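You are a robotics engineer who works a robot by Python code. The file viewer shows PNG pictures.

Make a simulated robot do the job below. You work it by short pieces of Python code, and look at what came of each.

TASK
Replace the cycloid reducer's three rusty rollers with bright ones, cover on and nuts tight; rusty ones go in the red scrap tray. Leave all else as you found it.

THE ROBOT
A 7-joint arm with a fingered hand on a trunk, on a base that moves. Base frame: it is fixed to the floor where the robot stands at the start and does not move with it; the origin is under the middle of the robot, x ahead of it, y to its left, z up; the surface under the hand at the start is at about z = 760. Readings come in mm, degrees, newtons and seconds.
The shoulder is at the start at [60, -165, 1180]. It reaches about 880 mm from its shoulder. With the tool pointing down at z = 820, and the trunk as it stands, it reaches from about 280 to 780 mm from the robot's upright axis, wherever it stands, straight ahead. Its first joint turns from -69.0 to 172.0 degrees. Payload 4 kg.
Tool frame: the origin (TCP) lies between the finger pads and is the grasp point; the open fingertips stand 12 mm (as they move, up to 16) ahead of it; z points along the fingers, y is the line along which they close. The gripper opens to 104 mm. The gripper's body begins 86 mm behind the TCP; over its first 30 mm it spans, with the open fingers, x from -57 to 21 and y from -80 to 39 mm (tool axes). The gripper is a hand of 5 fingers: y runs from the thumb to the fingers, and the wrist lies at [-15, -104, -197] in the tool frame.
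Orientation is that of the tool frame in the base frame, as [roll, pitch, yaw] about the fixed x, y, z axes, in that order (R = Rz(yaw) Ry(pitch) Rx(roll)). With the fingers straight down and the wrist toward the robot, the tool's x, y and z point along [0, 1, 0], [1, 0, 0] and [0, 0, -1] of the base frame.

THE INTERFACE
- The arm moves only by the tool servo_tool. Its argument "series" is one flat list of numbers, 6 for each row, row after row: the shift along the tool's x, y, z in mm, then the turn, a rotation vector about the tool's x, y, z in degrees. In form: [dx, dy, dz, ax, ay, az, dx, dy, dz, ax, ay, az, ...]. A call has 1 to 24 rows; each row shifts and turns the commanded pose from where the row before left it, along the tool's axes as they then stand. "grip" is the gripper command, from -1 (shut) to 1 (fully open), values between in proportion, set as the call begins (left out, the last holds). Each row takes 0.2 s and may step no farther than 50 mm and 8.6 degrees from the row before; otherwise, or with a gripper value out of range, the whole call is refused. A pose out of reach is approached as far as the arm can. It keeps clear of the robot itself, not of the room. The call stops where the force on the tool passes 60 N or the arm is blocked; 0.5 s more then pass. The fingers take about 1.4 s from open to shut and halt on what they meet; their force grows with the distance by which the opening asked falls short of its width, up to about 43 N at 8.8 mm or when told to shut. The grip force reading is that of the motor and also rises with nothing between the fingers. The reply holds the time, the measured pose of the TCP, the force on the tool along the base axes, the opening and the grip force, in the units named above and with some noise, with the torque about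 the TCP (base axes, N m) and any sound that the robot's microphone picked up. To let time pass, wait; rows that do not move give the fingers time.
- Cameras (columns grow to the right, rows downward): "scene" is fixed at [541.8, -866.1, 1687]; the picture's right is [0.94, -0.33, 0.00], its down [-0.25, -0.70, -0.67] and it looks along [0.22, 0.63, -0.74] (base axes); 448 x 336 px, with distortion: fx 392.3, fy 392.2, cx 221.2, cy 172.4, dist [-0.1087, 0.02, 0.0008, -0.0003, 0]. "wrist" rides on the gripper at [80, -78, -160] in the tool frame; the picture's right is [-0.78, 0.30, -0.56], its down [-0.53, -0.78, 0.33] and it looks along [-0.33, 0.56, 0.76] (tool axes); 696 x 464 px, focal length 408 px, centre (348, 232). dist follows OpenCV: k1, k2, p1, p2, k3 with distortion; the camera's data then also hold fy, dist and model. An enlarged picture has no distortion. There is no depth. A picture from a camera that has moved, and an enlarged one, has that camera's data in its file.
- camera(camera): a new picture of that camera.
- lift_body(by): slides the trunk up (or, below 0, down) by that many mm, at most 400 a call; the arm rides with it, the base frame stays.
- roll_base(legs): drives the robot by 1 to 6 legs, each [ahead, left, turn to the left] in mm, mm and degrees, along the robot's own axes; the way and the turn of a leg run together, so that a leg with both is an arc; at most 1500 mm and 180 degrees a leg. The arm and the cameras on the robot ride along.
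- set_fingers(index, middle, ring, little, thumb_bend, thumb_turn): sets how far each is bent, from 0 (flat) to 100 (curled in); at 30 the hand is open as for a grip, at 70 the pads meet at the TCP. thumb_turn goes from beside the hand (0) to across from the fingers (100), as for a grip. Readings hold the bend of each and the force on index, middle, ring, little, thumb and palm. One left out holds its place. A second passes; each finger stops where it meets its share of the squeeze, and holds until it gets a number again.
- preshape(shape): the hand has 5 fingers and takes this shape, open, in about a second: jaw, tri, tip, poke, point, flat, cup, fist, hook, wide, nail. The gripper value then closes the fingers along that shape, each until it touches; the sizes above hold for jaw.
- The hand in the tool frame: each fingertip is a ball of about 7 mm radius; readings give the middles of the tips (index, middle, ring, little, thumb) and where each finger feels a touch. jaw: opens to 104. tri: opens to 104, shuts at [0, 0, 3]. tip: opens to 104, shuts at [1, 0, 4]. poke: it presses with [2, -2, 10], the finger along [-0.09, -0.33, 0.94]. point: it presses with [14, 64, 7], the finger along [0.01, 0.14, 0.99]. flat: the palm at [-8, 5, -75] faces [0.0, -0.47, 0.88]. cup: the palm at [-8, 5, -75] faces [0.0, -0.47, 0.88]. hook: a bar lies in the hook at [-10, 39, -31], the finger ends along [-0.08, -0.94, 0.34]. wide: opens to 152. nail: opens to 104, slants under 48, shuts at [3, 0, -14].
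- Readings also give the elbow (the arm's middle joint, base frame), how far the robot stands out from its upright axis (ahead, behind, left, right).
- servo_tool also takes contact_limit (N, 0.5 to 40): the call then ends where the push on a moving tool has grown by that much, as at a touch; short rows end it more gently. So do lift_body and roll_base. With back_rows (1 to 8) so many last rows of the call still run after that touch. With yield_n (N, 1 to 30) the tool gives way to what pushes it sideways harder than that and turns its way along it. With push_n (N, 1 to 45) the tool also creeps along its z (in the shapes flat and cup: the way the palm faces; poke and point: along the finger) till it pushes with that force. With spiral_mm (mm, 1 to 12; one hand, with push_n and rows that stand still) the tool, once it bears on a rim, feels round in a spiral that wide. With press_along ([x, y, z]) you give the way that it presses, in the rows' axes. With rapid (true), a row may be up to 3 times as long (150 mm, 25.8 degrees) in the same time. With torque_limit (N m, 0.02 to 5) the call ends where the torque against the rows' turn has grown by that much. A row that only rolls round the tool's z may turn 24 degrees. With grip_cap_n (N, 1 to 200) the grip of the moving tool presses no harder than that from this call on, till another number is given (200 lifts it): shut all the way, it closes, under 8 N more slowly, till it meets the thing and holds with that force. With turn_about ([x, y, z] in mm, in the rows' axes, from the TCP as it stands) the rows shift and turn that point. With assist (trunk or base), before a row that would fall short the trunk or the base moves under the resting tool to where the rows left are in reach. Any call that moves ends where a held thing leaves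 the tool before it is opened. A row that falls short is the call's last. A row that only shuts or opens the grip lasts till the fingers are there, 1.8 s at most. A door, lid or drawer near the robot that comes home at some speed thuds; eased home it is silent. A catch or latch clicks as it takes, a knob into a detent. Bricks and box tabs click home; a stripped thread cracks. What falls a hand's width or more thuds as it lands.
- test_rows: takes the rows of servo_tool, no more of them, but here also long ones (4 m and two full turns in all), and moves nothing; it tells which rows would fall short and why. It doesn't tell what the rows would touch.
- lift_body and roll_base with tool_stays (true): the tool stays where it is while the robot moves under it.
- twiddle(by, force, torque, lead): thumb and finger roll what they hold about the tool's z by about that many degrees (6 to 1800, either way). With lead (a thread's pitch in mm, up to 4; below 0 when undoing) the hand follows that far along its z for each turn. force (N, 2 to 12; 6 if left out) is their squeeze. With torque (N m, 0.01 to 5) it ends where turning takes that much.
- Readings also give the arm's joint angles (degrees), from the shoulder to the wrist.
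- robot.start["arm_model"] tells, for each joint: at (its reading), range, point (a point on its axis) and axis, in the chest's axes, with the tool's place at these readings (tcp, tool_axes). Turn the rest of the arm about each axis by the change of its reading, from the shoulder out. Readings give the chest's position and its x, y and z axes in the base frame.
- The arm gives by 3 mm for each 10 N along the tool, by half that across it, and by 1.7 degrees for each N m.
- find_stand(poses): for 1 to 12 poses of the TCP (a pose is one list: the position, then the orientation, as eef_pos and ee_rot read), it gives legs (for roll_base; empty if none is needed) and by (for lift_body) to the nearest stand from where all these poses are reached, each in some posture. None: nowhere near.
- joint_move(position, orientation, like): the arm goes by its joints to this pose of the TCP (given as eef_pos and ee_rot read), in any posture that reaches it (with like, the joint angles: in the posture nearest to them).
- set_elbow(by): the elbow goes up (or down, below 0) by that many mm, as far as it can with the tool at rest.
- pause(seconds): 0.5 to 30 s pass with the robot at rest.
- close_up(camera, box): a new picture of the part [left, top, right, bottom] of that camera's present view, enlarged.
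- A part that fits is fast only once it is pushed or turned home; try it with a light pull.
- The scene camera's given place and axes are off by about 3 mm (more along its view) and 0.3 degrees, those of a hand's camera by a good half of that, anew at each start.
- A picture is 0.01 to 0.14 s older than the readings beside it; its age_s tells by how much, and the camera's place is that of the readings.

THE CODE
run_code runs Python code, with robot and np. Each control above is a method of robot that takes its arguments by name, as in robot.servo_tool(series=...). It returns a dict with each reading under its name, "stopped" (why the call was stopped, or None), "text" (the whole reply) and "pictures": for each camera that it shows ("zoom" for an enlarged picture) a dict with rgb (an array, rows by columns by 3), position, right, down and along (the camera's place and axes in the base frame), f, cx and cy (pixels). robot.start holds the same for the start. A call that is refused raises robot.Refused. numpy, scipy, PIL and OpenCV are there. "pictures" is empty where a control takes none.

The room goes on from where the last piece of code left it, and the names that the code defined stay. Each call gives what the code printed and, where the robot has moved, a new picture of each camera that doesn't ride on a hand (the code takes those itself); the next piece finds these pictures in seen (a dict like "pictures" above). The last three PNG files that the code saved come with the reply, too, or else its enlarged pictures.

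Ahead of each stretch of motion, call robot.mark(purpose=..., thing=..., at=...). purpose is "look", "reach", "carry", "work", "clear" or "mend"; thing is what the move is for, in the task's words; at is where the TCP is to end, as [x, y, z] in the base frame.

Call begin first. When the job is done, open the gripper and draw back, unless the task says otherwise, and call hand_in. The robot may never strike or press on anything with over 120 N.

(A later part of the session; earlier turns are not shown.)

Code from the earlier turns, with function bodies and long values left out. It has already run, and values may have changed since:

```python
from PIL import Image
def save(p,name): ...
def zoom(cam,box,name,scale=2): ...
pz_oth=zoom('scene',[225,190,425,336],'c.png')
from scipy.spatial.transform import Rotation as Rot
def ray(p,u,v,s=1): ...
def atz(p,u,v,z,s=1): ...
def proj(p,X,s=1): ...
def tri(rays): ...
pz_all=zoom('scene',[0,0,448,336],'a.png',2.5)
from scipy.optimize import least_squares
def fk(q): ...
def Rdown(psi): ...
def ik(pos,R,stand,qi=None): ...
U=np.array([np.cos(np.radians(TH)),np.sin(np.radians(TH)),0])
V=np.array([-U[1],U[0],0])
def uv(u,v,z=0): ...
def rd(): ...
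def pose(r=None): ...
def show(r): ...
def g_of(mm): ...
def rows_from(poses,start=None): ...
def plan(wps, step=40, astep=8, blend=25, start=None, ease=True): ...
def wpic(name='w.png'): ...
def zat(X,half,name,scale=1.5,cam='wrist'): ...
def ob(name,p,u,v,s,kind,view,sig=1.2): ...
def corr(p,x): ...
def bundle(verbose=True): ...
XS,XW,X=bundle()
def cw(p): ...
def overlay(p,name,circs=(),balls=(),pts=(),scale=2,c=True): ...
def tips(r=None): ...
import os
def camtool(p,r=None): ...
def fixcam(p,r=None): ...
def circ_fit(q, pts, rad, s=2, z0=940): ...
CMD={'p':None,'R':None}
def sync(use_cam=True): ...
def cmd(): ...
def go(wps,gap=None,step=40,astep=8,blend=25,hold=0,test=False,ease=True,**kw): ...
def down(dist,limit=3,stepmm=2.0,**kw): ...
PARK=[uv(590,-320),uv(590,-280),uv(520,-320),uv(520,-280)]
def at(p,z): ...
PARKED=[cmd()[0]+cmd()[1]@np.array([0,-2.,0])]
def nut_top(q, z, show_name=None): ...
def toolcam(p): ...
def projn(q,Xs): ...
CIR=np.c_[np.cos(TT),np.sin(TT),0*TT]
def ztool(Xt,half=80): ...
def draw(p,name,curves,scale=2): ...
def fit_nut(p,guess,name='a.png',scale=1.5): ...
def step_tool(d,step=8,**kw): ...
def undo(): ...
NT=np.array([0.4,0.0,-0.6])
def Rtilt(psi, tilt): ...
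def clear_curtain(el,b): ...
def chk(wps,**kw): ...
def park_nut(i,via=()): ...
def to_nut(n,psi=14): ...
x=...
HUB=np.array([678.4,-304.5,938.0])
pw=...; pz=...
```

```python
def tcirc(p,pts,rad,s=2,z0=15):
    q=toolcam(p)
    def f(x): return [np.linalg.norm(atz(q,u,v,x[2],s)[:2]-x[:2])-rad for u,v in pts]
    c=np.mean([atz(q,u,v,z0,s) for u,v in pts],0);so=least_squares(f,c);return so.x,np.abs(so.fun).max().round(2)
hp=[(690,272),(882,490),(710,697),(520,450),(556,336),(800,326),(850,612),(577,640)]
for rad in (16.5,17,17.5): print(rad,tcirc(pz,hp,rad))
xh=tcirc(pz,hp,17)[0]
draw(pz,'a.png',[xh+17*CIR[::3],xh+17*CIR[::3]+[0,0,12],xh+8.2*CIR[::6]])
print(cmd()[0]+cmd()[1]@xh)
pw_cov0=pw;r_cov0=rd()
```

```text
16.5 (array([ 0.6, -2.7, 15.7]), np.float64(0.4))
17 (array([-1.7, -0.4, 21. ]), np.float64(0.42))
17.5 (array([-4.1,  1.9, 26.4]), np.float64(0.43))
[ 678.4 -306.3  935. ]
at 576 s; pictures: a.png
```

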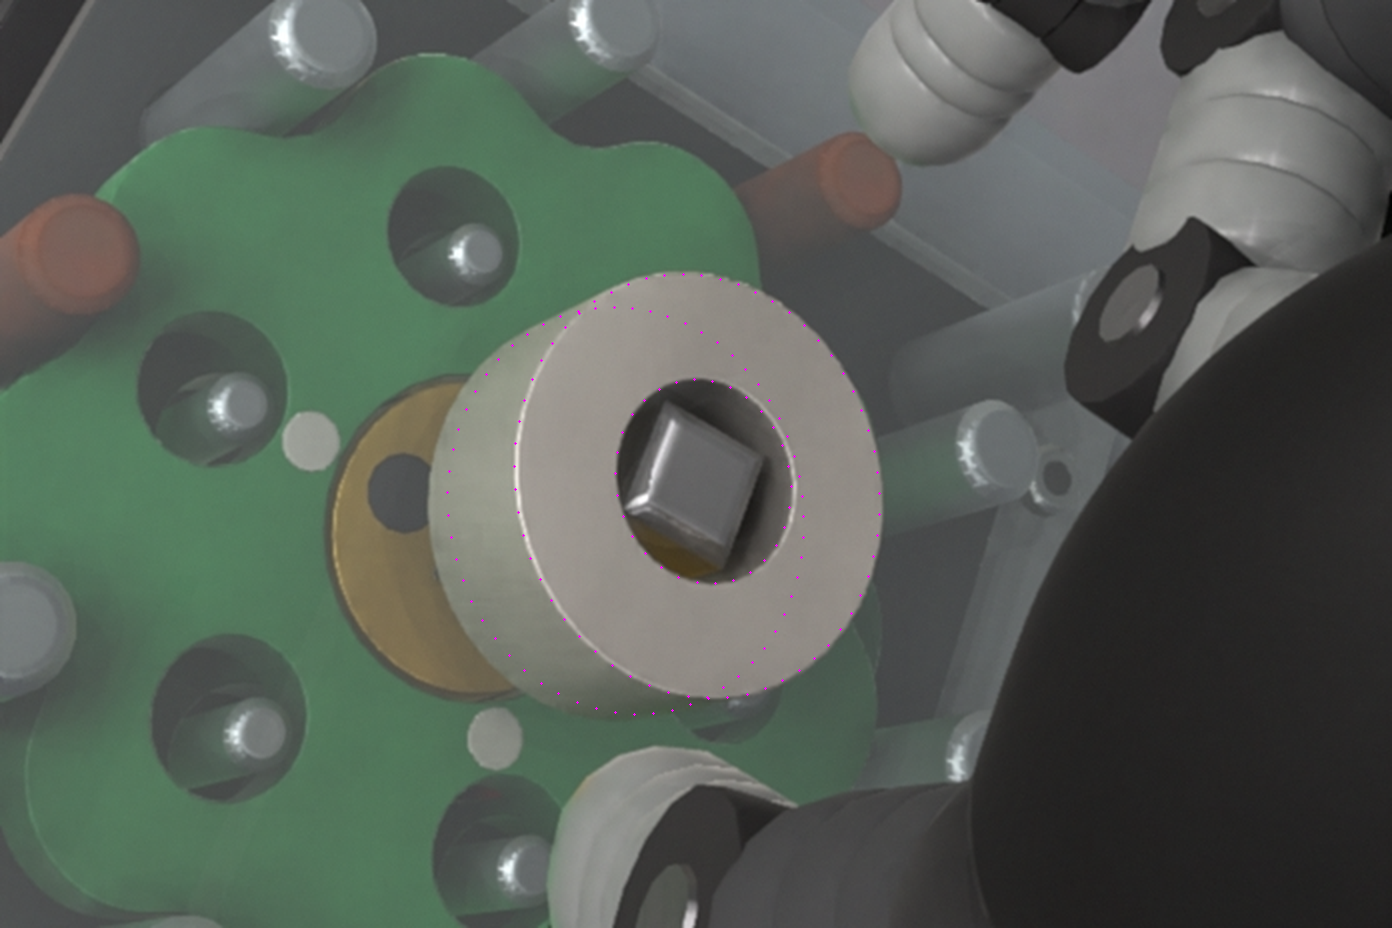

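```python
# ideal ring from the bundle
RR=np.array([X['r%d'%i] for i in range(10)]);CC=RR.mean(0)
ang=np.unwrap(np.arctan2(RR[:,1]-CC[1],RR[:,0]-CC[0]));a0=np.mean(ang+np.arange(10)*np.radians(36));rad=np.linalg.norm((RR-CC)[:,:2],axis=1).mean()
print(CC,np.degrees(a0),rad, np.linalg.norm(X['n1']-X['n2']))
RING=np.array([CC+rad*np.array([np.cos(a0-np.radians(36*i)),np.sin(a0-np.radians(36*i)),0]) for i in range(10)])
def locate(p,pairs,s=2,R=None,yaw=False):
    R=pose()[1] if R is None else R;q=toolcam(p)
    W=np.array([a for a,b in pairs]);uvp=(np.array([b for a,b in pairs],float)+0.5)/s-0.5
    def f(x):
        Rx=Rot.from_euler('z',x[3],degrees=True).as_matrix()@R
        return np.r_[(projn(q,(W-x[:3])@Rx)-uvp).ravel(),x[3]/(3 if yaw else 0.1)]
    so=least_squares(f,np.r_[pose()[0],0]);return so.x,np.round(so.fun,1)
tl,res=locate(pz,[(RING[0],(84,251)),(RING[1],(329,30)),(RING[3],(865,179)),(RING[5],(1001,447))],yaw=True);print(tl,res)
R=pose()[1];o,d=ray(toolcam(pz),706,481,2);ct=R.T@(CC-tl[:3]);print('ring centre in tool',ct)
print([ (z,atz(toolcam(pz),706,481,z,2)) for z in (14,16,18,20)])
```

```text
[ 678.4 -304.3  914.4] 104.14699668107876 47.8838014501336 93.94785478217806
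[ 657.9 -295.6  981.6  -10.7] [ 34.8   4.1  -3.4  -1.7 -31.4 -56.2  -6.7  51.7  -3.6]
ring centre in tool [-13.3  17.8  67.3]
[(14, array([ 1.3, -3.4, 14. ])), (16, array([ 0.4, -2.6, 16. ])), (18, array([-0.5, -1.7, 18. ])), (20, array([-1.4, -0.8, 20. ]))]
at 576 s; pictures: none, as the robot has not moved
```

```python
tl,res=locate(pz,[(RING[0],(84,251)),(RING[1],(329,30)),(RING[3],(865,179)),(RING[4],(1001,447)),(RING[9],(16,624))],yaw=True);print(tl,res)
R=pose()[1];ct=R.T@(CC-tl[:3]);print('ring centre in tool',ct)
```

```text
[ 679.6 -303.4  955.7    0.1] [ 0.5 -0.6 -0.2  0.5 -0.2 -0.9 -0.   0.7 -0.1  0.3  0. ]
ring centre in tool [-0.6 -1.4 41.4]
at 576 s; pictures: none, as the robot has not moved
```

```python
step_tool([-0.6,-1.4,20.8],step=10)
robot.mark(purpose='reach',thing='cover',at=list(at(HUB,935)))
r=show(robot.servo_tool(series=[0.]*12,grip=-1,grip_cap_n=10))
pz=ztool([0,0,10],130);save(pz,'x.png');Image.open('x.png').resize((1392,928),Image.LANCZOS).save('a.png');os.remove('x.png')
pw_cov1=wpic();r_cov1=rd();pz_cov1=pz;cmd_cov1=cmd()
```

```text
t 577.2 pos [677.6, -304.9, 934.7] rot [180.0, 0.2, 103.9] F [0.7, 0.7, -0.5] T [0.01, -0.02, -0.02] gap 50.3 gf 0.0 stop None
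   tips [-0.2, 33.4, 4.0] [0.0, -33.0, 2.7] ff [0.0, 0.0, 0.0, 0.0, 0.0, 0.0] q [99.8, 80.8, -110.4, 126.4, -126.6, 57.2, -122.2]
   >> joints allow a turn about the tool's z of: [320.0, -30.0]
   >> stops so far: 3
t 579.3 pos [677.9, -305.0, 934.4] rot [179.9, 0.2, 103.9] F [0.9, 0.4, 0.5] T [0.03, -0.07, 0.0] gap 30.7 gf 9.8 stop None
   tips [0.0, 21.8, 3.9] [-0.1, -21.4, 2.9] ff [10.2, 0.0, 0.0, 0.0, 8.6, 0.1] q [99.8, 80.9, -110.4, 126.4, -126.8, 57.1, -122.1]
   >> mean force: [0.84, 0.06, 0.2]
   >> touch: [[-1.1, 17.4, 4.1], -, -, -, [0.3, -16.8, 2.2]]
   >> joints allow a turn about the tool's z of: [320.0, -30.0]
   >> stops so far: 3
at 579 s; pictures: scene, a.png, w.png
```

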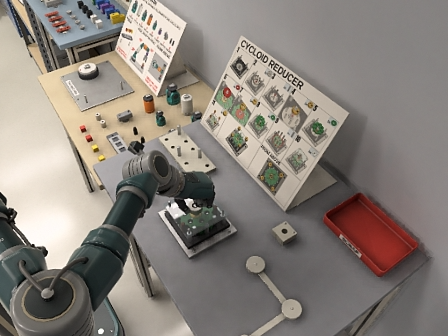

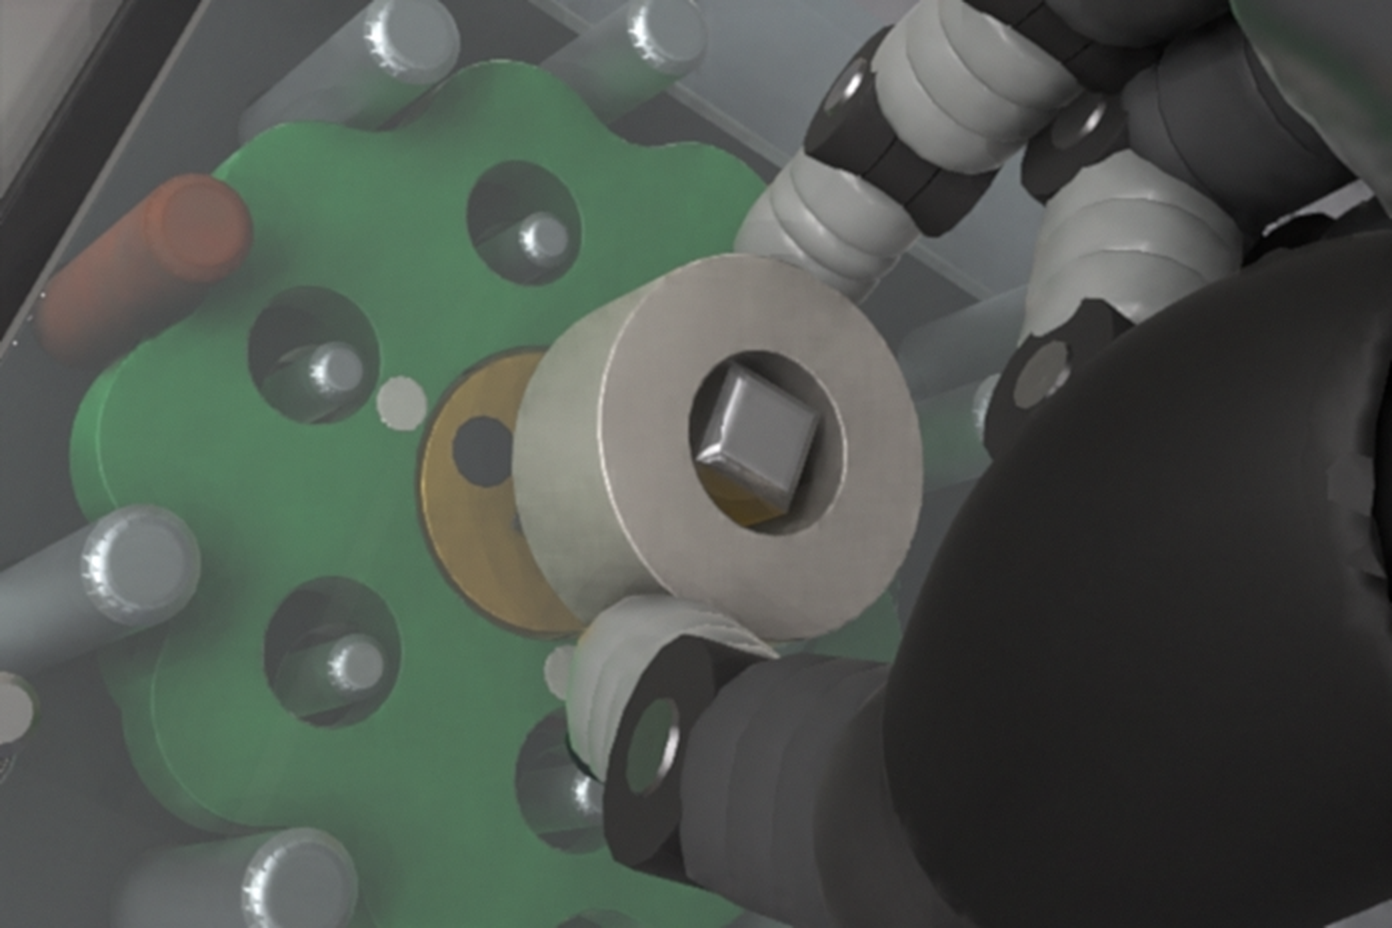

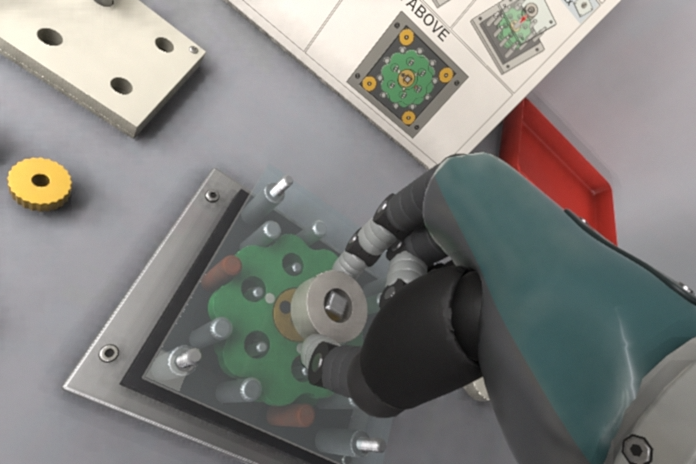

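```python
CPARK=uv(535,-188)
robot.mark(purpose='carry',thing='cover',at=list(at(CPARK,880)))
c,R=cmd()
r=go([(at(c,c[2]+34),None)],step=5,contact_limit=7,hold=0)
pw=wpic()
pz=ztool([0,0,10],130);save(pz,'x.png');Image.open('x.png').resize((1392,928),Image.LANCZOS).save('a.png');os.remove('x.png')
```

```text
t 581.6 pos [677.0, -305.9, 969.6] rot [180.0, 0.2, 103.9] F [-0.4, 0.2, -1.5] T [-0.02, 0.0, 0.02] gap 29.8 gf 10.7 stop None
   tips [0.8, 21.3, 3.7] [-0.1, -21.4, 2.9] ff [9.6, 0.1, 0.0, 0.0, 9.5, 0.1] q [102.9, 81.6, -106.9, 127.0, -120.7, 61.3, -125.8]
   >> touch: [[-0.5, 17.3, 3.7], -, -, -, [0.7, -18.0, 3.0]]
   >> joints allow a turn about the tool's z of: [320.0, -20.0]
   >> stops so far: 3
at 582 s; pictures: scene, w.png, a.png
```

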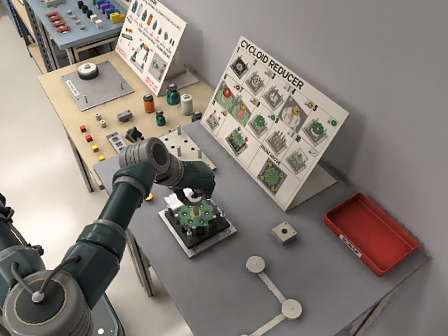

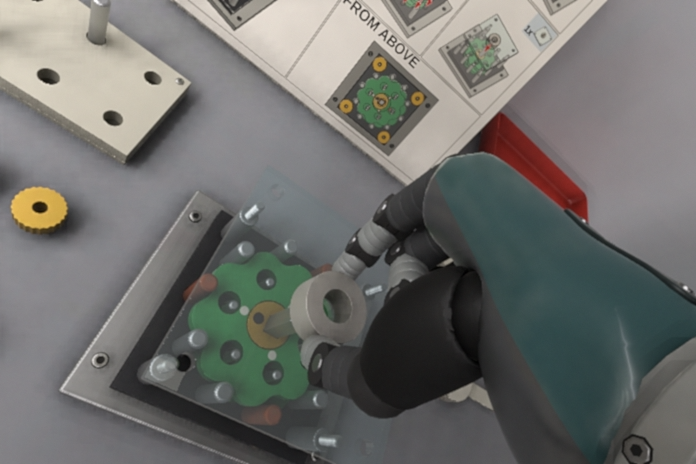

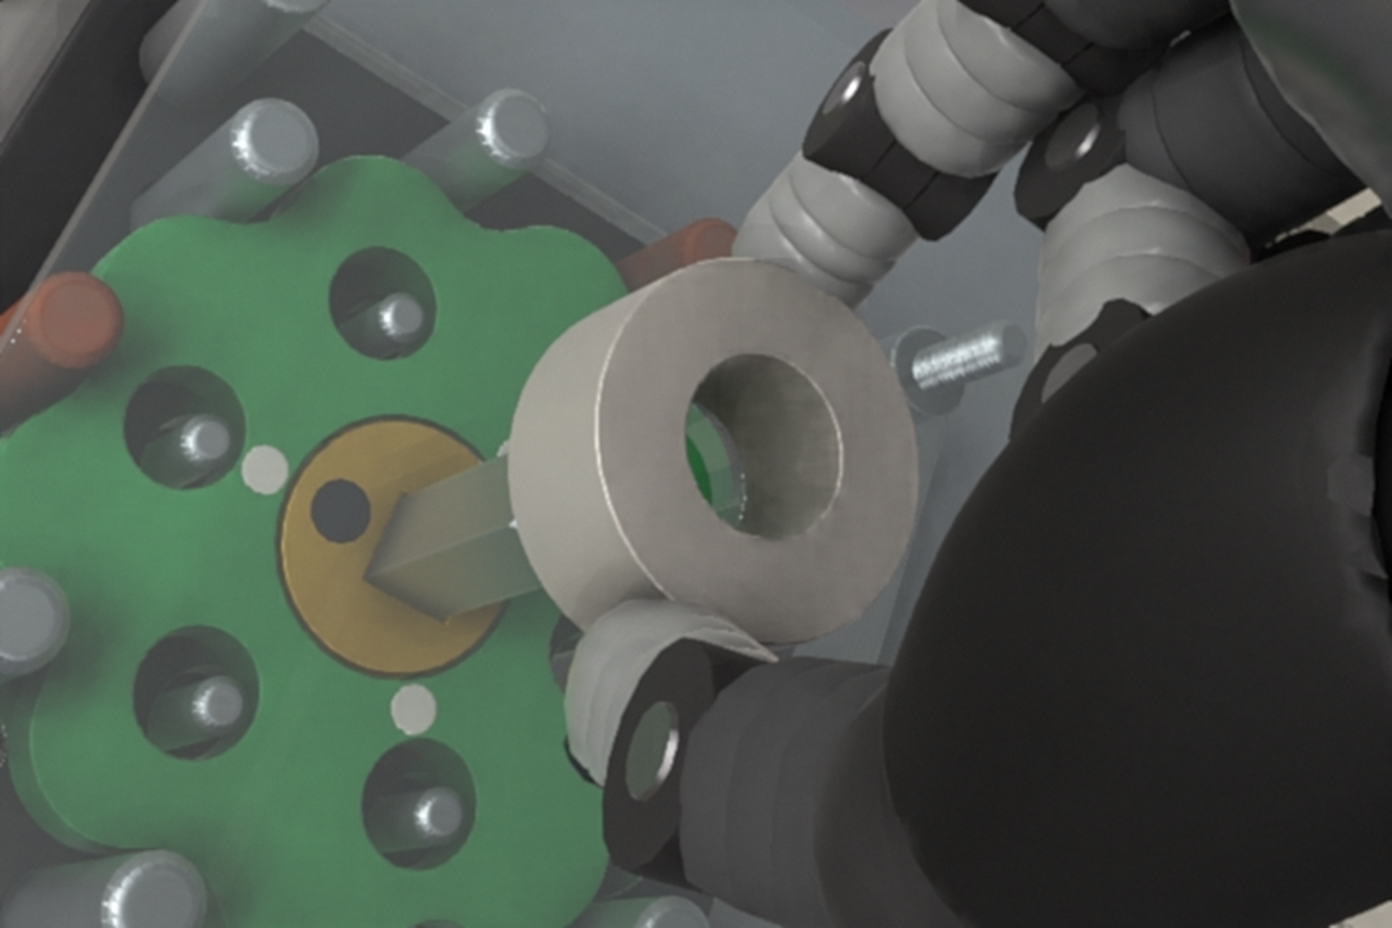

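```python
c,R=cmd()
w=[(at(uv(575,-370),972),14),(at(CPARK,945),14),(at(CPARK,890),14)]
if chk(w,step=30,blend=20):
    r=go(w,step=30,blend=20)
    if not r['stopped']:
        r=down(16,limit=2.5,stepmm=1.5)
pw=wpic()
```

```text
t 584.7 pos [565.7, -53.8, 890.2] rot [180.0, 0.2, 103.9] F [-0.4, 0.7, -1.1] T [-0.02, -0.01, 0.03] gap 29.8 gf 10.3 stop None
   tips [0.8, 21.3, 3.7] [-0.1, -21.4, 2.9] ff [9.5, 0.0, 0.1, 0.1, 9.5, 0.1] q [90.0, 30.5, -110.6, 130.2, -140.0, 84.8, -71.4]
   >> touch: [[-0.2, 17.6, 4.4], -, -, -, [-0.1, -17.2, 2.7]]
   >> joints allow a turn about the tool's z of: [280.0, -70.0]
   >> stops so far: 3
t 587.0 pos [565.4, -54.0, 880.6] rot [180.0, 0.2, 103.9] F [0.8, 0.6, -0.8] T [0.0, -0.02, 0.03] gap 29.3 gf 10.0 stop stopped in row 9: the force on the tool changed by as much as was asked; the commanded pose now lies on the row's line, as far along as the tool got
   tips [0.8, 21.3, 3.7] [-0.6, -22.4, 2.7] ff [9.3, 0.0, 0.1, 0.0, 9.2, 0.0] q [88.9, 30.3, -111.4, 129.5, -141.6, 84.4, -71.1]
   >> touch: [[-0.4, 17.2, 4.2], -, -, -, [0.6, -16.3, 2.9]]
   >> joints allow a turn about the tool's z of: [280.0, -70.0]
   >> stops so far: 3
   >> stopped in row 9: the force on the tool changed by as much as was asked; the commanded pose now lies on the row's line, as far along as the tool got
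at 587 s; pictures: scene, w.png
```

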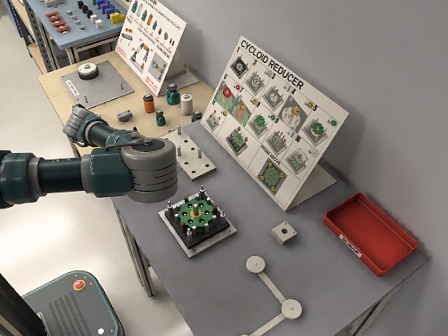

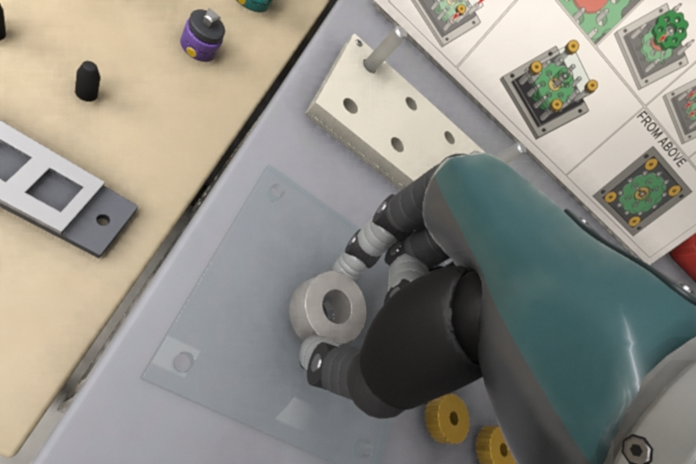

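```python
cmd_cpark=cmd();pw_cpark=pw;pz_cpark=ztool([0,0,10],130)
pz_open=zoom('scene',[160,180,236,237],'a.png',3)
qs=corr(pz_open,XS)
for n in ('r0','r3','r7'): print(n,proj(qs,X[n],3))
```

```text
r0 [464.7 314. ]
r3 [969.3 464.8]
r7 [408.5 757.7]
at 587 s; pictures: a.png
```

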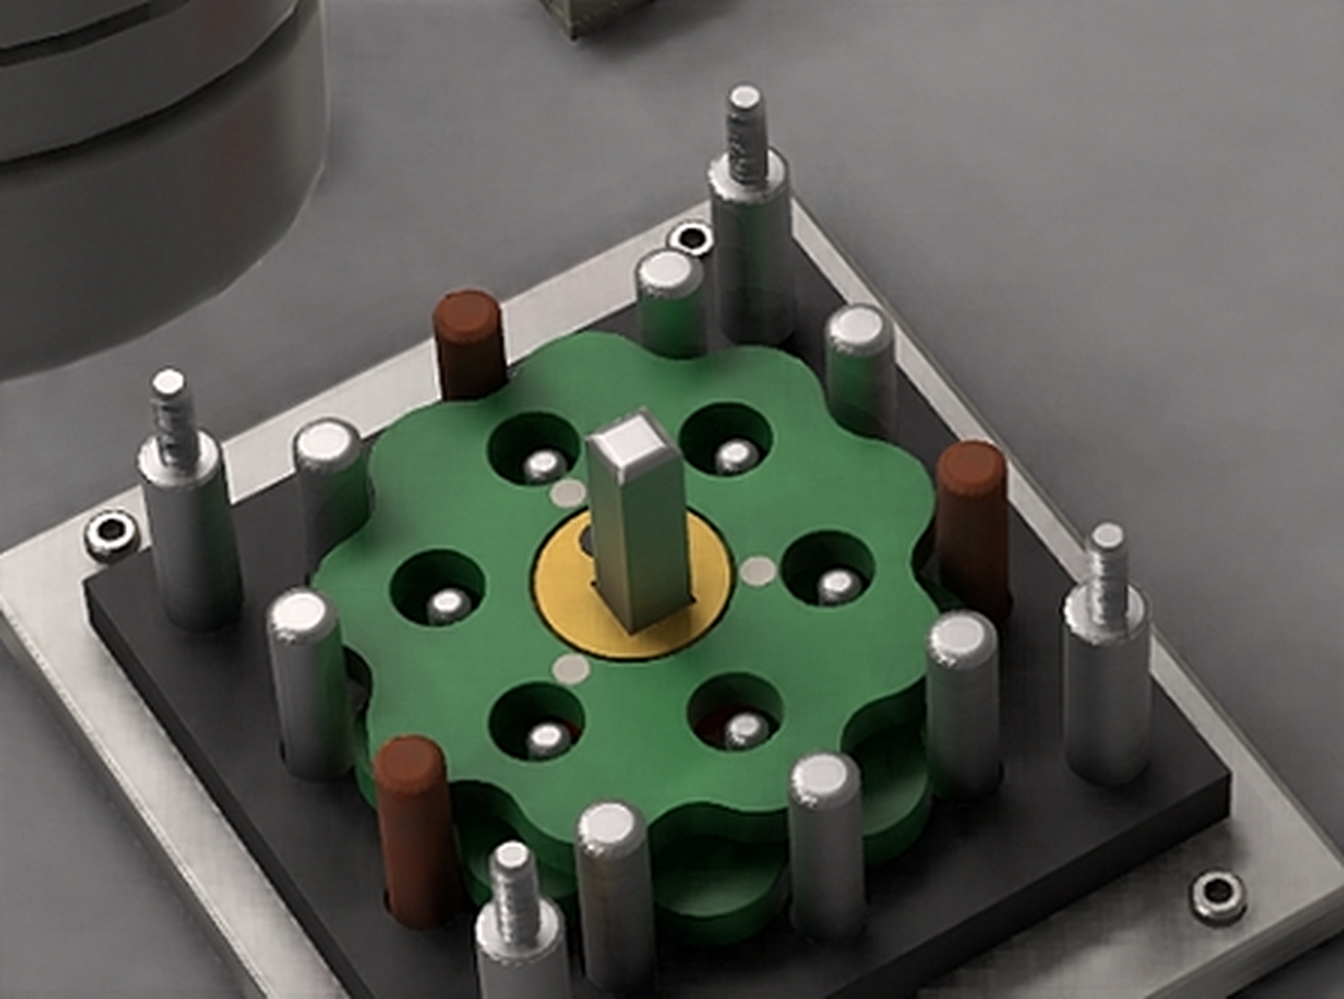

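```python
def zon(qc,xy,uvp,s):
    o,d=ray(qc,*uvp,s);t=((np.array(xy[:2])-o[:2])@d[:2])/(d[:2]@d[:2]);P_=o+t*d;return P_[2].round(1),np.linalg.norm(P_[:2]-np.array(xy[:2])).round(1)
for n,a,b in [('n1',(169,382),(179,458)),('n2',(744,96),(750,176)),('n3',(1108,535),(1106,610)),('n4',(513,853),(520,930))]:
    print(n,'stud',zon(qs,X[n],a,3),'post',zon(qs,X[n],b,3))
print('shaft',zon(qs,CC,(633,440),3),'shaft base',zon(qs,CC,(643,592),3))
print('r7 base',zon(qs,RING[7],(420,897),3),'r4',zon(qs,RING[4],(966,770),3),'r5',zon(qs,RING[5],(828,908),3))
# disc top from its white dots, crossed with the wrist view
tl1,res=locate(pz_cov1,[(RING[0],(204,225)),(RING[1],(414,36)),(RING[2],(672,33)),(RING[9],(150,562)),(RING[8],(308,885))],R=pose(r_cov1)[1],yaw=True);print(tl1,res)
def worldcam(p,t,R):
    q=toolcam(p);w=dict(q);w['position']=t+R@q['position'];w['right'],w['down'],w['along']=R@q['right'],R@q['down'],R@q['along'];return w
qw=worldcam(pz_cov1,tl1[:3],pose(r_cov1)[1])
print('dot',tri([ray(qs,567,492,3),ray(qw,402,403,2)]))
print('hub top',zon(qw,CC,(768,442),2))
for n,a in [('n1',(169,382)),('n2',(744,96)),('n3',(1108,535)),('n4',(513,853))]: print(atz(qs,*a,931,3),X[n])
print([(atz(qs,*a,914.4,3)-RING[i]).round(1) for i,a in [(0,(467,313)),(3,(971,463)),(7,(408,759)),(1,(668,269)),(2,(858,325)),(4,(961,634)),(5,(823,775)),(6,(611,823)),(8,(301,610)),(9,(327,440))]])
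```

```text
n1 stud (np.float64(932.6), np.float64(0.0)) post (np.float64(915.3), np.float64(0.2))
n2 stud (np.float64(933.1), np.float64(0.2)) post (np.float64(915.0), np.float64(0.1))
n3 stud (np.float64(932.6), np.float64(0.2)) post (np.float64(915.3), np.float64(0.0))
n4 stud (np.float64(932.3), np.float64(0.3)) post (np.float64(914.1), np.float64(0.2))
shaft (np.float64(936.5), np.float64(0.3)) shaft base (np.float64(901.4), np.float64(0.1))
r7 base (np.float64(881.0), np.float64(0.5)) r4 (np.float64(881.9), np.float64(0.8)) r5 (np.float64(881.9), np.float64(0.2))
[ 677.1 -304.1  937.     0. ] [ 0.7  1.   1.1  0.2 -0.8 -1.3 -0.3 -0.2 -0.6  0.1  0. ]
dot (array([ 673.3, -284.3,  901.8]), [np.float64(0.008244866282154982), np.float64(0.008244866282210104)])
hub top (np.float64(936.9), np.float64(0.9))
[ 621.7 -269.3  931. ] [ 621.5 -270.5  935.6]
[ 712.9 -245.9  931. ] [ 712.6 -247.7  935.7]
[ 736.2 -337.3  931. ] [ 735.6 -338.4  935.6]
[ 644.9 -360.3  931. ] [ 644.5 -361.1  935.6]
[array([ 0.1, -0.2,  0. ]), array([0.2, 0.1, 0. ]), array([ 0.1, -0. ,  0. ]), array([ 0.2, -0. ,  0. ]), array([0.1, 0.1, 0. ]), array([0.4, 0.1, 0. ]), array([ 0.3, -0.2,  0. ]), array([ 0.4, -0.2,  0. ]), array([0.1, 0.1, 0. ]), array([0.2, 0. , 0. ])]
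at 587 s; pictures: none, as the robot has not moved
```

```python
def atx(p,u,v,xx,s):
    o,d=ray(toolcam(p),u,v,s);return o+d*(xx-o[0])/d[0]
pf=robot.close_up(camera='wrist',box=[270,160,510,440])['pictures']['zoom']
Image.fromarray(pf['rgb']).resize((pf['rgb'].shape[1]*2,pf['rgb'].shape[0]*2),Image.LANCZOS).save('a.png');print(pf['rgb'].shape)
for n,a,xs in [('idx DIP',(850,85),(7,9,11)),('mid DIP',(1043,372),(-2,0,2)),('mid PIP',(1078,122),(-2,0,2)),('thumb IP',(652,748),(8,10,12))]:
    print(n,[atx(pz_cov1,*a,xx,2) for xx in xs])
print(r_cov1['fingertips'])
```

```text
(464, 696, 3)
idx DIP [array([ 7. , 32.2, -7.7]), array([  9. ,  29.1, -11.9]), array([ 11. ,  26.1, -16.1])]
mid DIP [array([ -2. ,  -1.2, -37.7]), array([  0. ,  -3.1, -40.7]), array([  2. ,  -5. , -43.7])]
mid PIP [array([ -2. ,  24.3, -32.8]), array([  0. ,  21.7, -35.9]), array([  2. ,  19.2, -39. ])]
thumb IP [array([  8. , -33.4, -16.8]), array([ 10. , -34.6, -20.8]), array([ 12. , -35.9, -24.9])]
[[0.0, 21.8, 3.9], [-10.0, -3.2, -54.7], [-23.2, -7.2, -62.6], [-35.5, -7.6, -67.3], [-0.1, -21.4, 2.9]]
at 587 s; pictures: a.png
```

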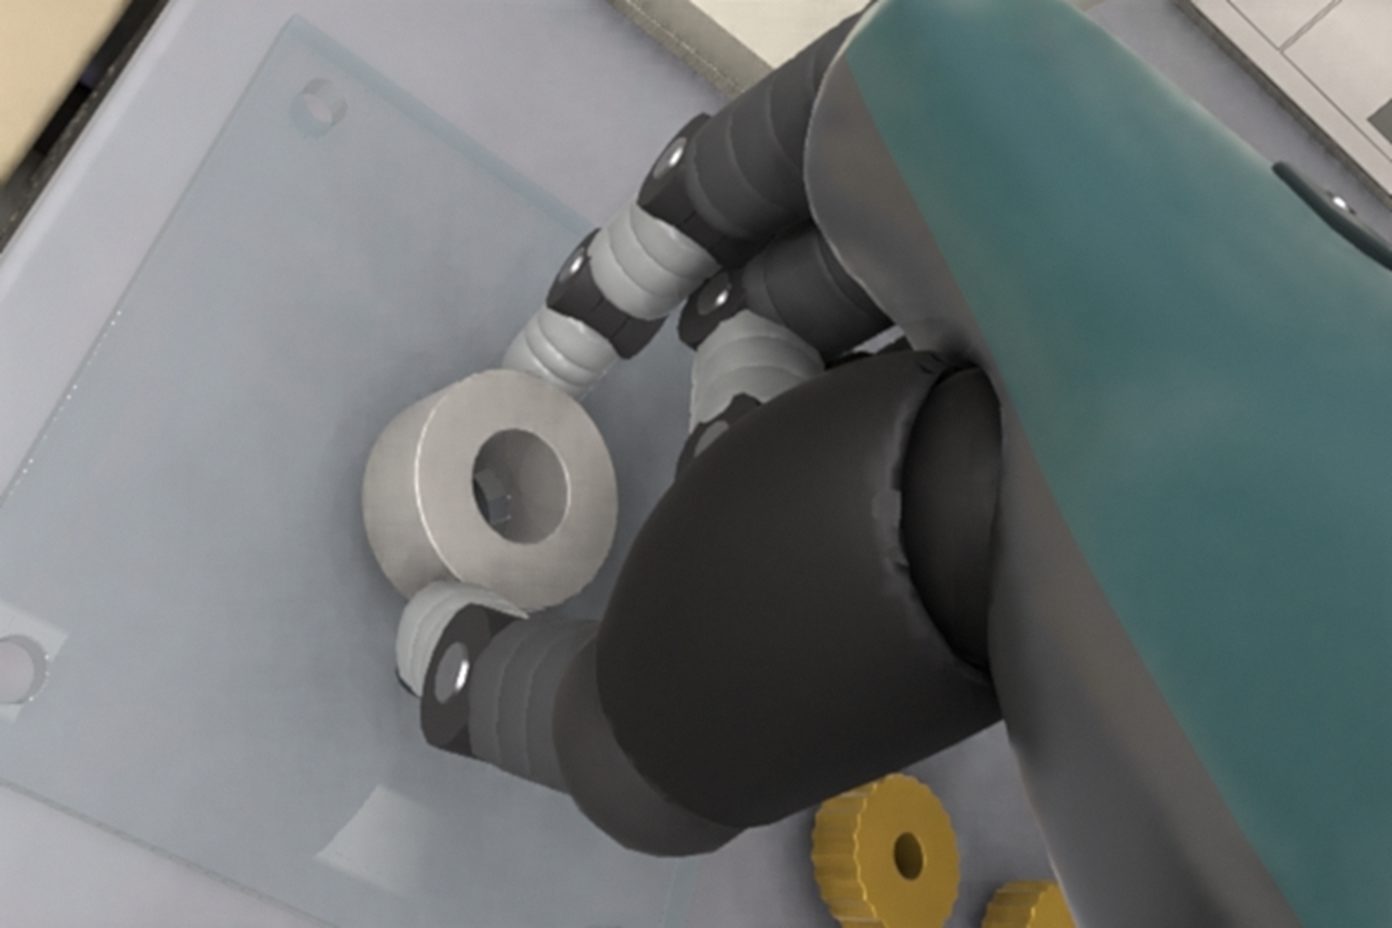

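```python
qa=corr(pz_all,XS);qo=corr(pz_oth,XS)
def UV(p): return np.array([p@U,p@V,p[2]]).round(0)
bb=atz(qa,705,517,861,2.5);print('board bottom right',UV(bb),'left',UV(atz(qa,505,315,861,2.5)))
for nme,a,vv in [('top right',(855,288),bb@V),('top left',(600,103),atz(qa,505,315,861,2.5)@V)]:
    o,d=ray(qa,*a,2.5);print(nme,UV(o+d*(vv-o@V)/(d@V)))
print('foot',UV(atz(qa,825,452,861,2.5)))
pt=zoom('scene',[315,185,425,285],'a.png',3);qt=corr(pt,XS)
wc=cw(fixcam(pw_cov1,r_cov1));print(UV(tri([ray(wc,527,100),ray(qo,433,108,2)])[0]),tri([ray(wc,527,100),ray(qo,433,108,2)])[1],UV(tri([ray(wc,611,186),ray(qo,680,366,2)])[0]),UV(tri([ray(wc,527,100),ray(qo,580,18,2)])[0]),tri([ray(wc,527,100),ray(qo,580,18,2)])[1])
```

```text
board bottom right [ 801. -552.  861.] left [ 793. -137.  861.]
top right [ 945. -552. 1122.]
top left [ 939. -137. 1128.]
foot [ 982. -556.  861.]
[ 881. -611.  905.] [np.float64(32.3850275308633), np.float64(32.385027530863475)] [ 898. -797.  890.] [ 977. -634.  894.] [np.float64(2.146702666482858), np.float64(2.146702666482943)]
at 587 s; pictures: a.png
```

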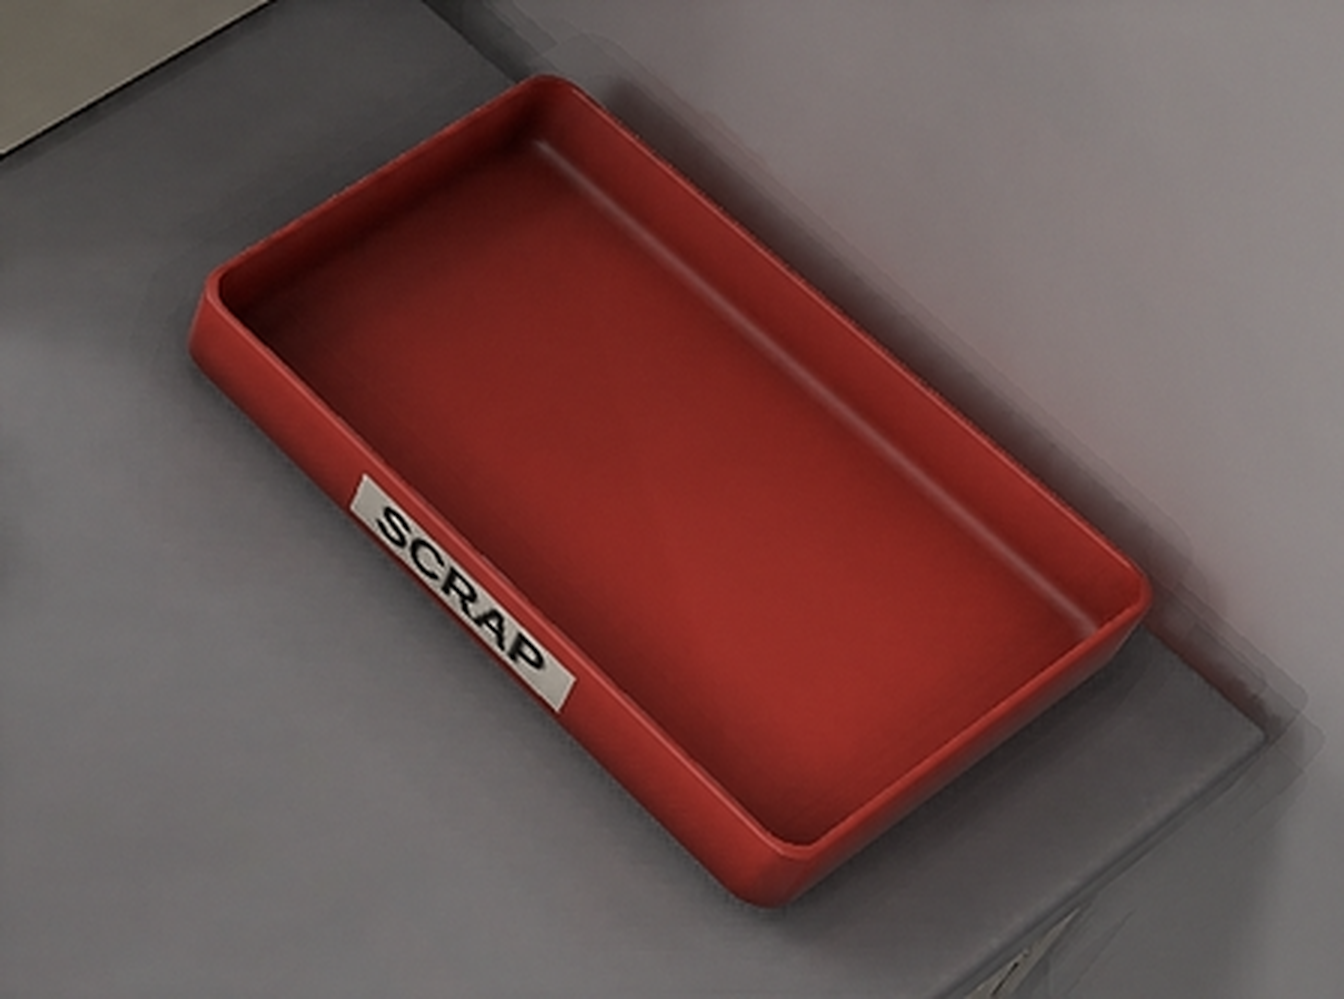

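```python
for a in [(212,280),(548,78),(1148,585),(800,850)]: print(UV(atz(qt,*a,894,3)))
print('floor',UV(atz(qt,540,145,864,3)),UV(atz(qt,190,350,861,3)),UV(atz(qt,765,906,861,3)))
robot.mark(purpose='clear',thing='cover',at=list(at(CPARK,930)))
r=show(robot.servo_tool(series=[0.]*12,grip=g_of(50)))
PSI={0:-50,3:-34,7:2}
c=cmd()[0]
w=[(at(c,950),10),(at(RING[0],965),PSI[0]),(at(RING[0],936),PSI[0])]
if chk(w,step=36,blend=15):
    robot.mark(purpose='reach',thing='rusty roller',at=list(at(RING[0],914)))
    ps=plan(w,36,8,15,start=cmd());rows=rows_from(ps,cmd())
    k=3
    r=robot.servo_tool(series=rows[:6*k]) if 0 else None
    print(len(ps))
```

```text
[ 856. -632.  894.]
[ 980. -633.  894.]
[ 983. -824.  894.]
[ 857. -826.  894.]
floor [ 985. -636.  864.] [ 858. -632.  861.] [ 861. -825.  861.]
t 588.9 pos [565.7, -54.1, 880.9] rot [180.0, 0.2, 103.9] F [-0.2, 0.6, -0.1] T [-0.01, 0.02, -0.01] gap 49.8 gf 0.2 stop None
   tips [-0.4, 31.8, 3.3] [-0.5, -32.5, 2.7] ff [0.0, 0.1, 0.0, 0.1, 0.0, 0.0] q [88.9, 30.2, -111.4, 129.6, -141.6, 84.5, -71.0]
   >> mean force: [0.16, 0.24, 0.05]
   >> joints allow a turn about the tool's z of: [280.0, -70.0]
   >> stops so far: 3
12
at 589 s; pictures: scene
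```

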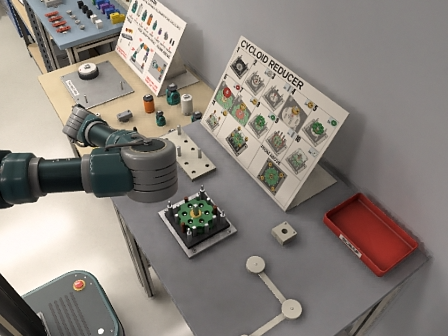

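```python
def go2(wps,k,gap,**kw):
    # first k rows with the grip as it is, the rest with the new opening
    ps=plan(wps,kw.pop('step',36),kw.pop('astep',8),kw.pop('blend',15),start=cmd());rows=rows_from(ps,cmd())
    r=robot.servo_tool(series=rows[:6*k])
    if not r['stopped']:
        rest=rows[6*k:]
        for i in range(0,len(rest),144):
            r=robot.servo_tool(series=rest[i:i+144],grip=g_of(gap),**kw)
            if r['stopped']: break
    show(r)
    if r['stopped']: sync()
    else: CMD['p'],CMD['R']=ps[-1]
    return r
def big(p,name,s=2): Image.fromarray(p['rgb']).resize((int(p['rgb'].shape[1]*s),int(p['rgb'].shape[0]*s)),Image.LANCZOS).save(name)
print([p_[0][2].round() for p_ in plan(w,36,8,15,start=cmd())])
r=go2(w,2,23)
pz=ztool([5,10,25],150)
t,R=pose()
draw(pz,'a.png',[(RING[i]+3.6*CIR[::6]-t)@R for i in range(10)])
```

```text
[np.float64(897.0), np.float64(931.0), np.float64(951.0), np.float64(953.0), np.float64(955.0), np.float64(957.0), np.float64(959.0), np.float64(961.0), np.float64(962.0), np.float64(964.0), np.float64(946.0), np.float64(936.0)]
t 592.1 pos [667.7, -257.6, 935.2] rot [179.9, 0.0, 40.2] F [-1.1, -0.8, 0.5] T [0.03, -0.01, 0.0] gap 21.3 gf 0.0 stop None
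   tips [-0.5, 19.4, 4.4] [-0.7, -19.3, 3.5] ff [0.0, 0.0, 0.0, 0.0, 0.0, 0.0] q [94.9, 52.4, -105.2, 121.2, -120.7, 104.4, -47.8]
   >> joints allow a turn about the tool's z of: [250.0, -100.0]
   >> stops so far: 3
at 592 s; pictures: scene, a.png
```

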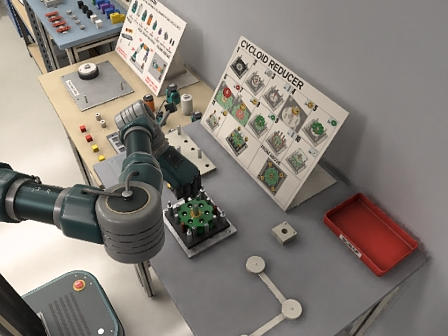

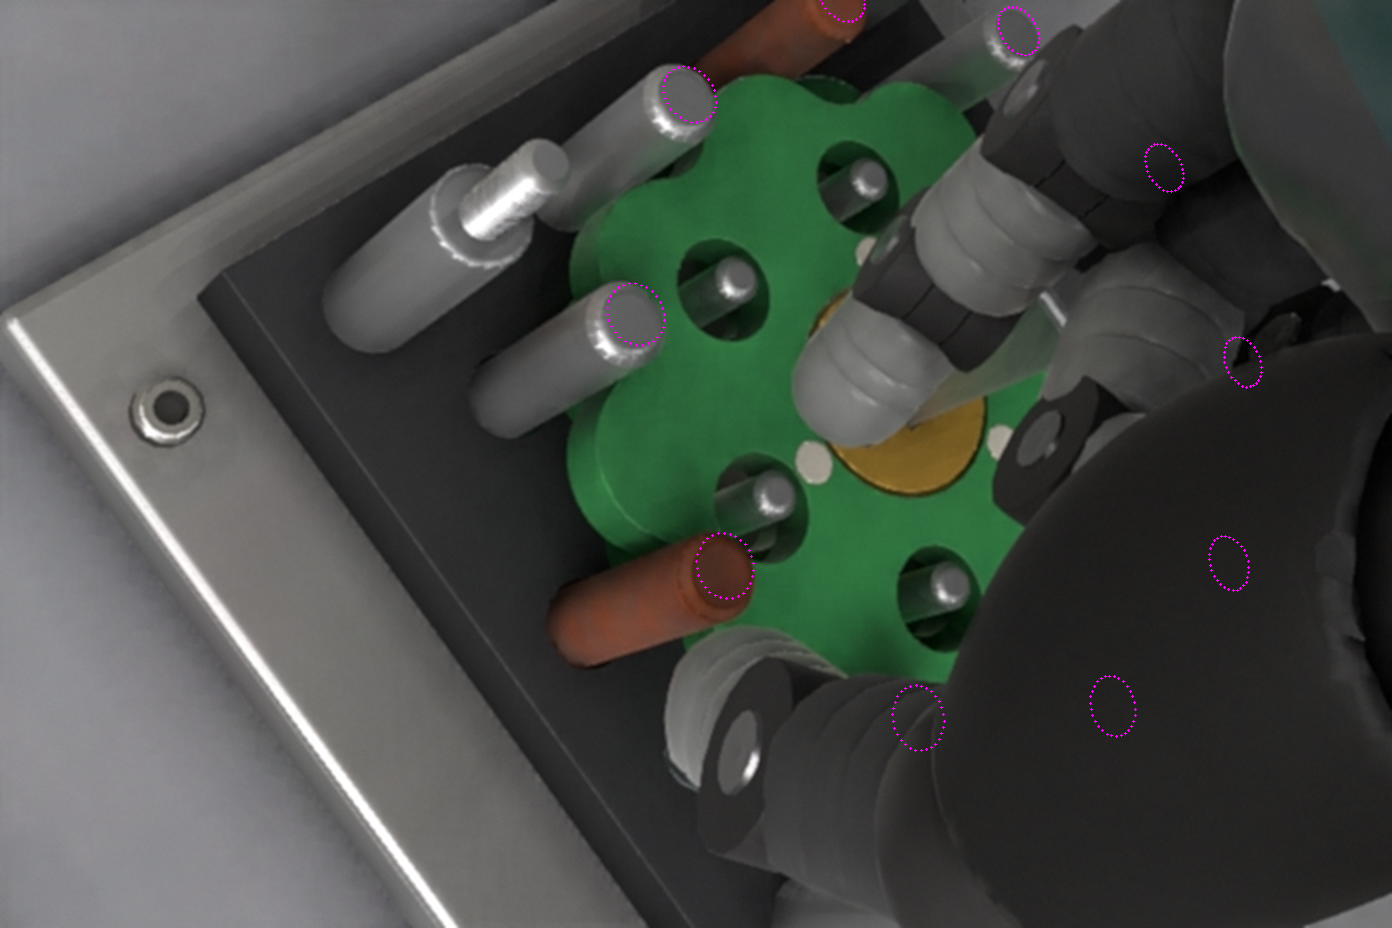

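```python
STUD={k:at(atz(qs,*a,932.6,3),932.6) for k,a in [('n1',(169,382)),('n2',(744,96)),('n3',(1108,535)),('n4',(513,853))]}
tl,res=locate(pz,[(RING[0],(721,569)),(RING[1],(632,317)),(RING[2],(686,97)),(RING[4],(1015,33)),(STUD['n2'],(547,162)),(X['s2'],(170,408))],yaw=True);print(tl,res)
R=pose()[1];xr=R.T@(RING[0]-tl[:3]);print('roller top in tool',xr,'direct',atz(toolcam(pz),721,569,xr[2],2))
```

```text
[ 668.1 -258.8  934.5   -0.4] [ 0.2  1.8 -1.   1.5 -1.3  0.2 -0.5 -1.   1.3 -1.2  1.  -1.5 -0.1]
roller top in tool [-0.5 -1.7 20.2] direct [-0.3 -1.3 20.2]
at 592 s; pictures: none, as the robot has not moved
```

```python
r=step_tool([-0.4,-1.4,20.6],step=6,contact_limit=4)
pz=ztool([3,5,10],110);t,R=pose()
draw(pz,'a.png',[(RING[i]+3.6*CIR[::6]-t)@R for i in range(10)]+[np.array([0,0,-0.4])+5*CIR[::12]])
```

```text
t 593.4 pos [665.6, -256.6, 916.7] rot [179.9, 0.0, 40.2] F [0.1, 0.2, -0.1] T [-0.03, 0.0, 0.0] gap 21.3 gf 0.1 stop None
   tips [-0.5, 19.4, 4.4] [-0.7, -19.3, 3.5] ff [0.0, 0.1, 0.0, 0.0, 0.1, 0.0] q [92.7, 51.8, -106.3, 120.8, -122.8, 103.1, -46.5]
   >> joints allow a turn about the tool's z of: [250.0, -100.0]
   >> stops so far: 3
at 593 s; pictures: scene, a.png
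```

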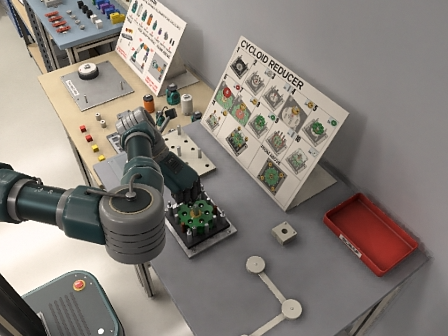

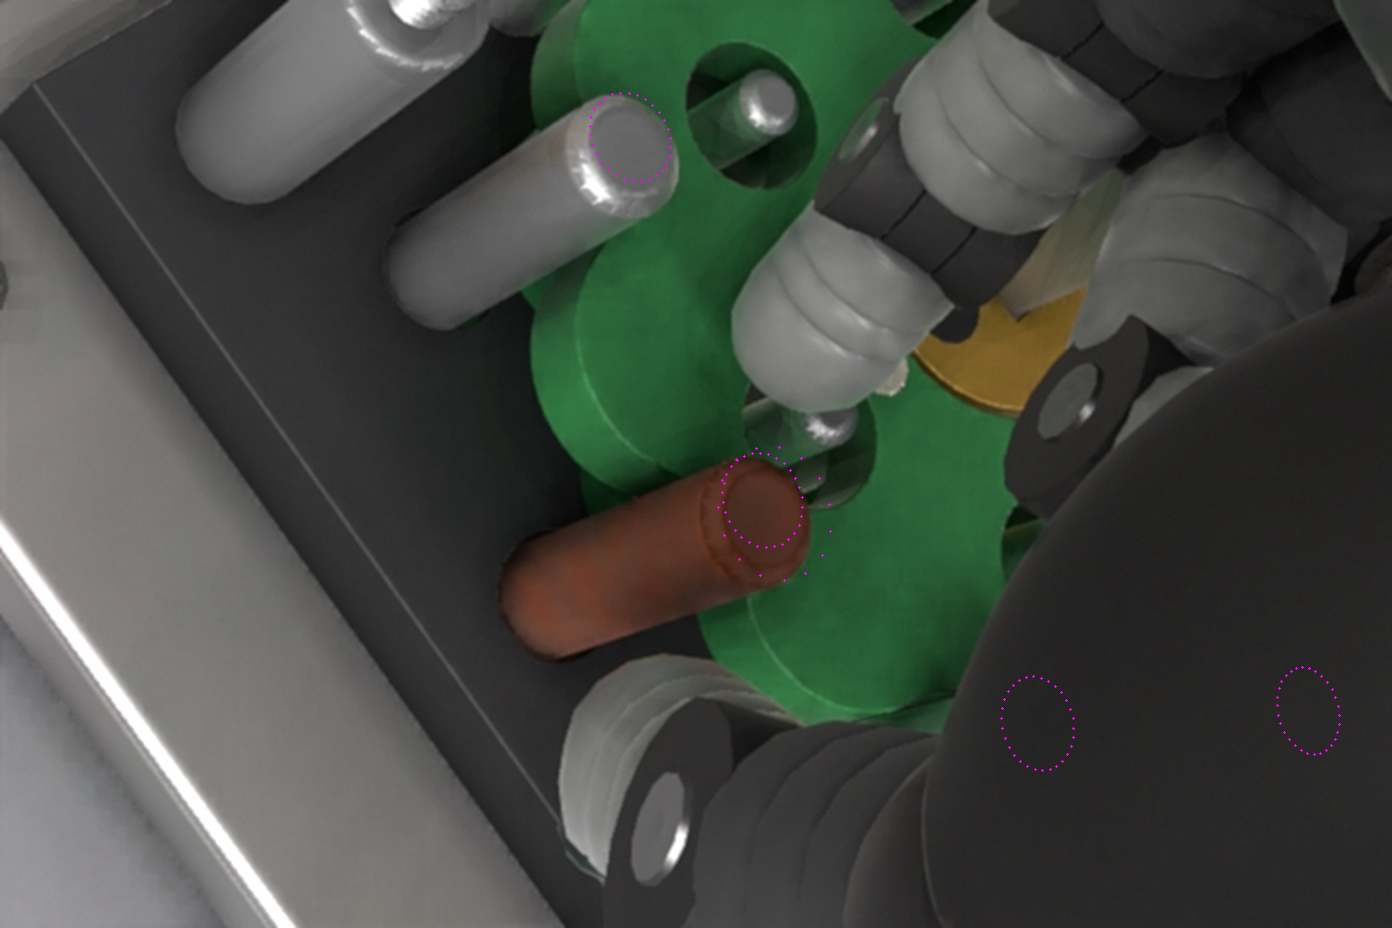

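```python
pz2=ztool([15,20,15],150)
def guess_px(p,W,t,R,s=2): return (projn(toolcam(p),(np.array(W)-t)@R)+0.5)*s-0.5
tl,res=locate(pz,[(RING[0],(762,511)),(RING[1],(630,143))]);print(tl,res,R.T@(RING[0]-tl[:3]))
draw(pz2,'a.png',[(RING[i]+3.6*CIR[::6]-tl[:3])@R for i in range(10)]+[(STUD['n2']+2.2*CIR[::9]-tl[:3])@R,(X['s2']+2*CIR[::9]-tl[:3])@R,(at(RING[0],881.5)+5.5*CIR[::6]-tl[:3])@R])
```

```text
[ 666.2 -258.1  915.1    0. ] [ 0.4 -0.1 -0.4  0.2  0.1] [0.5 0.2 0.8]
at 593 s; pictures: a.png
```

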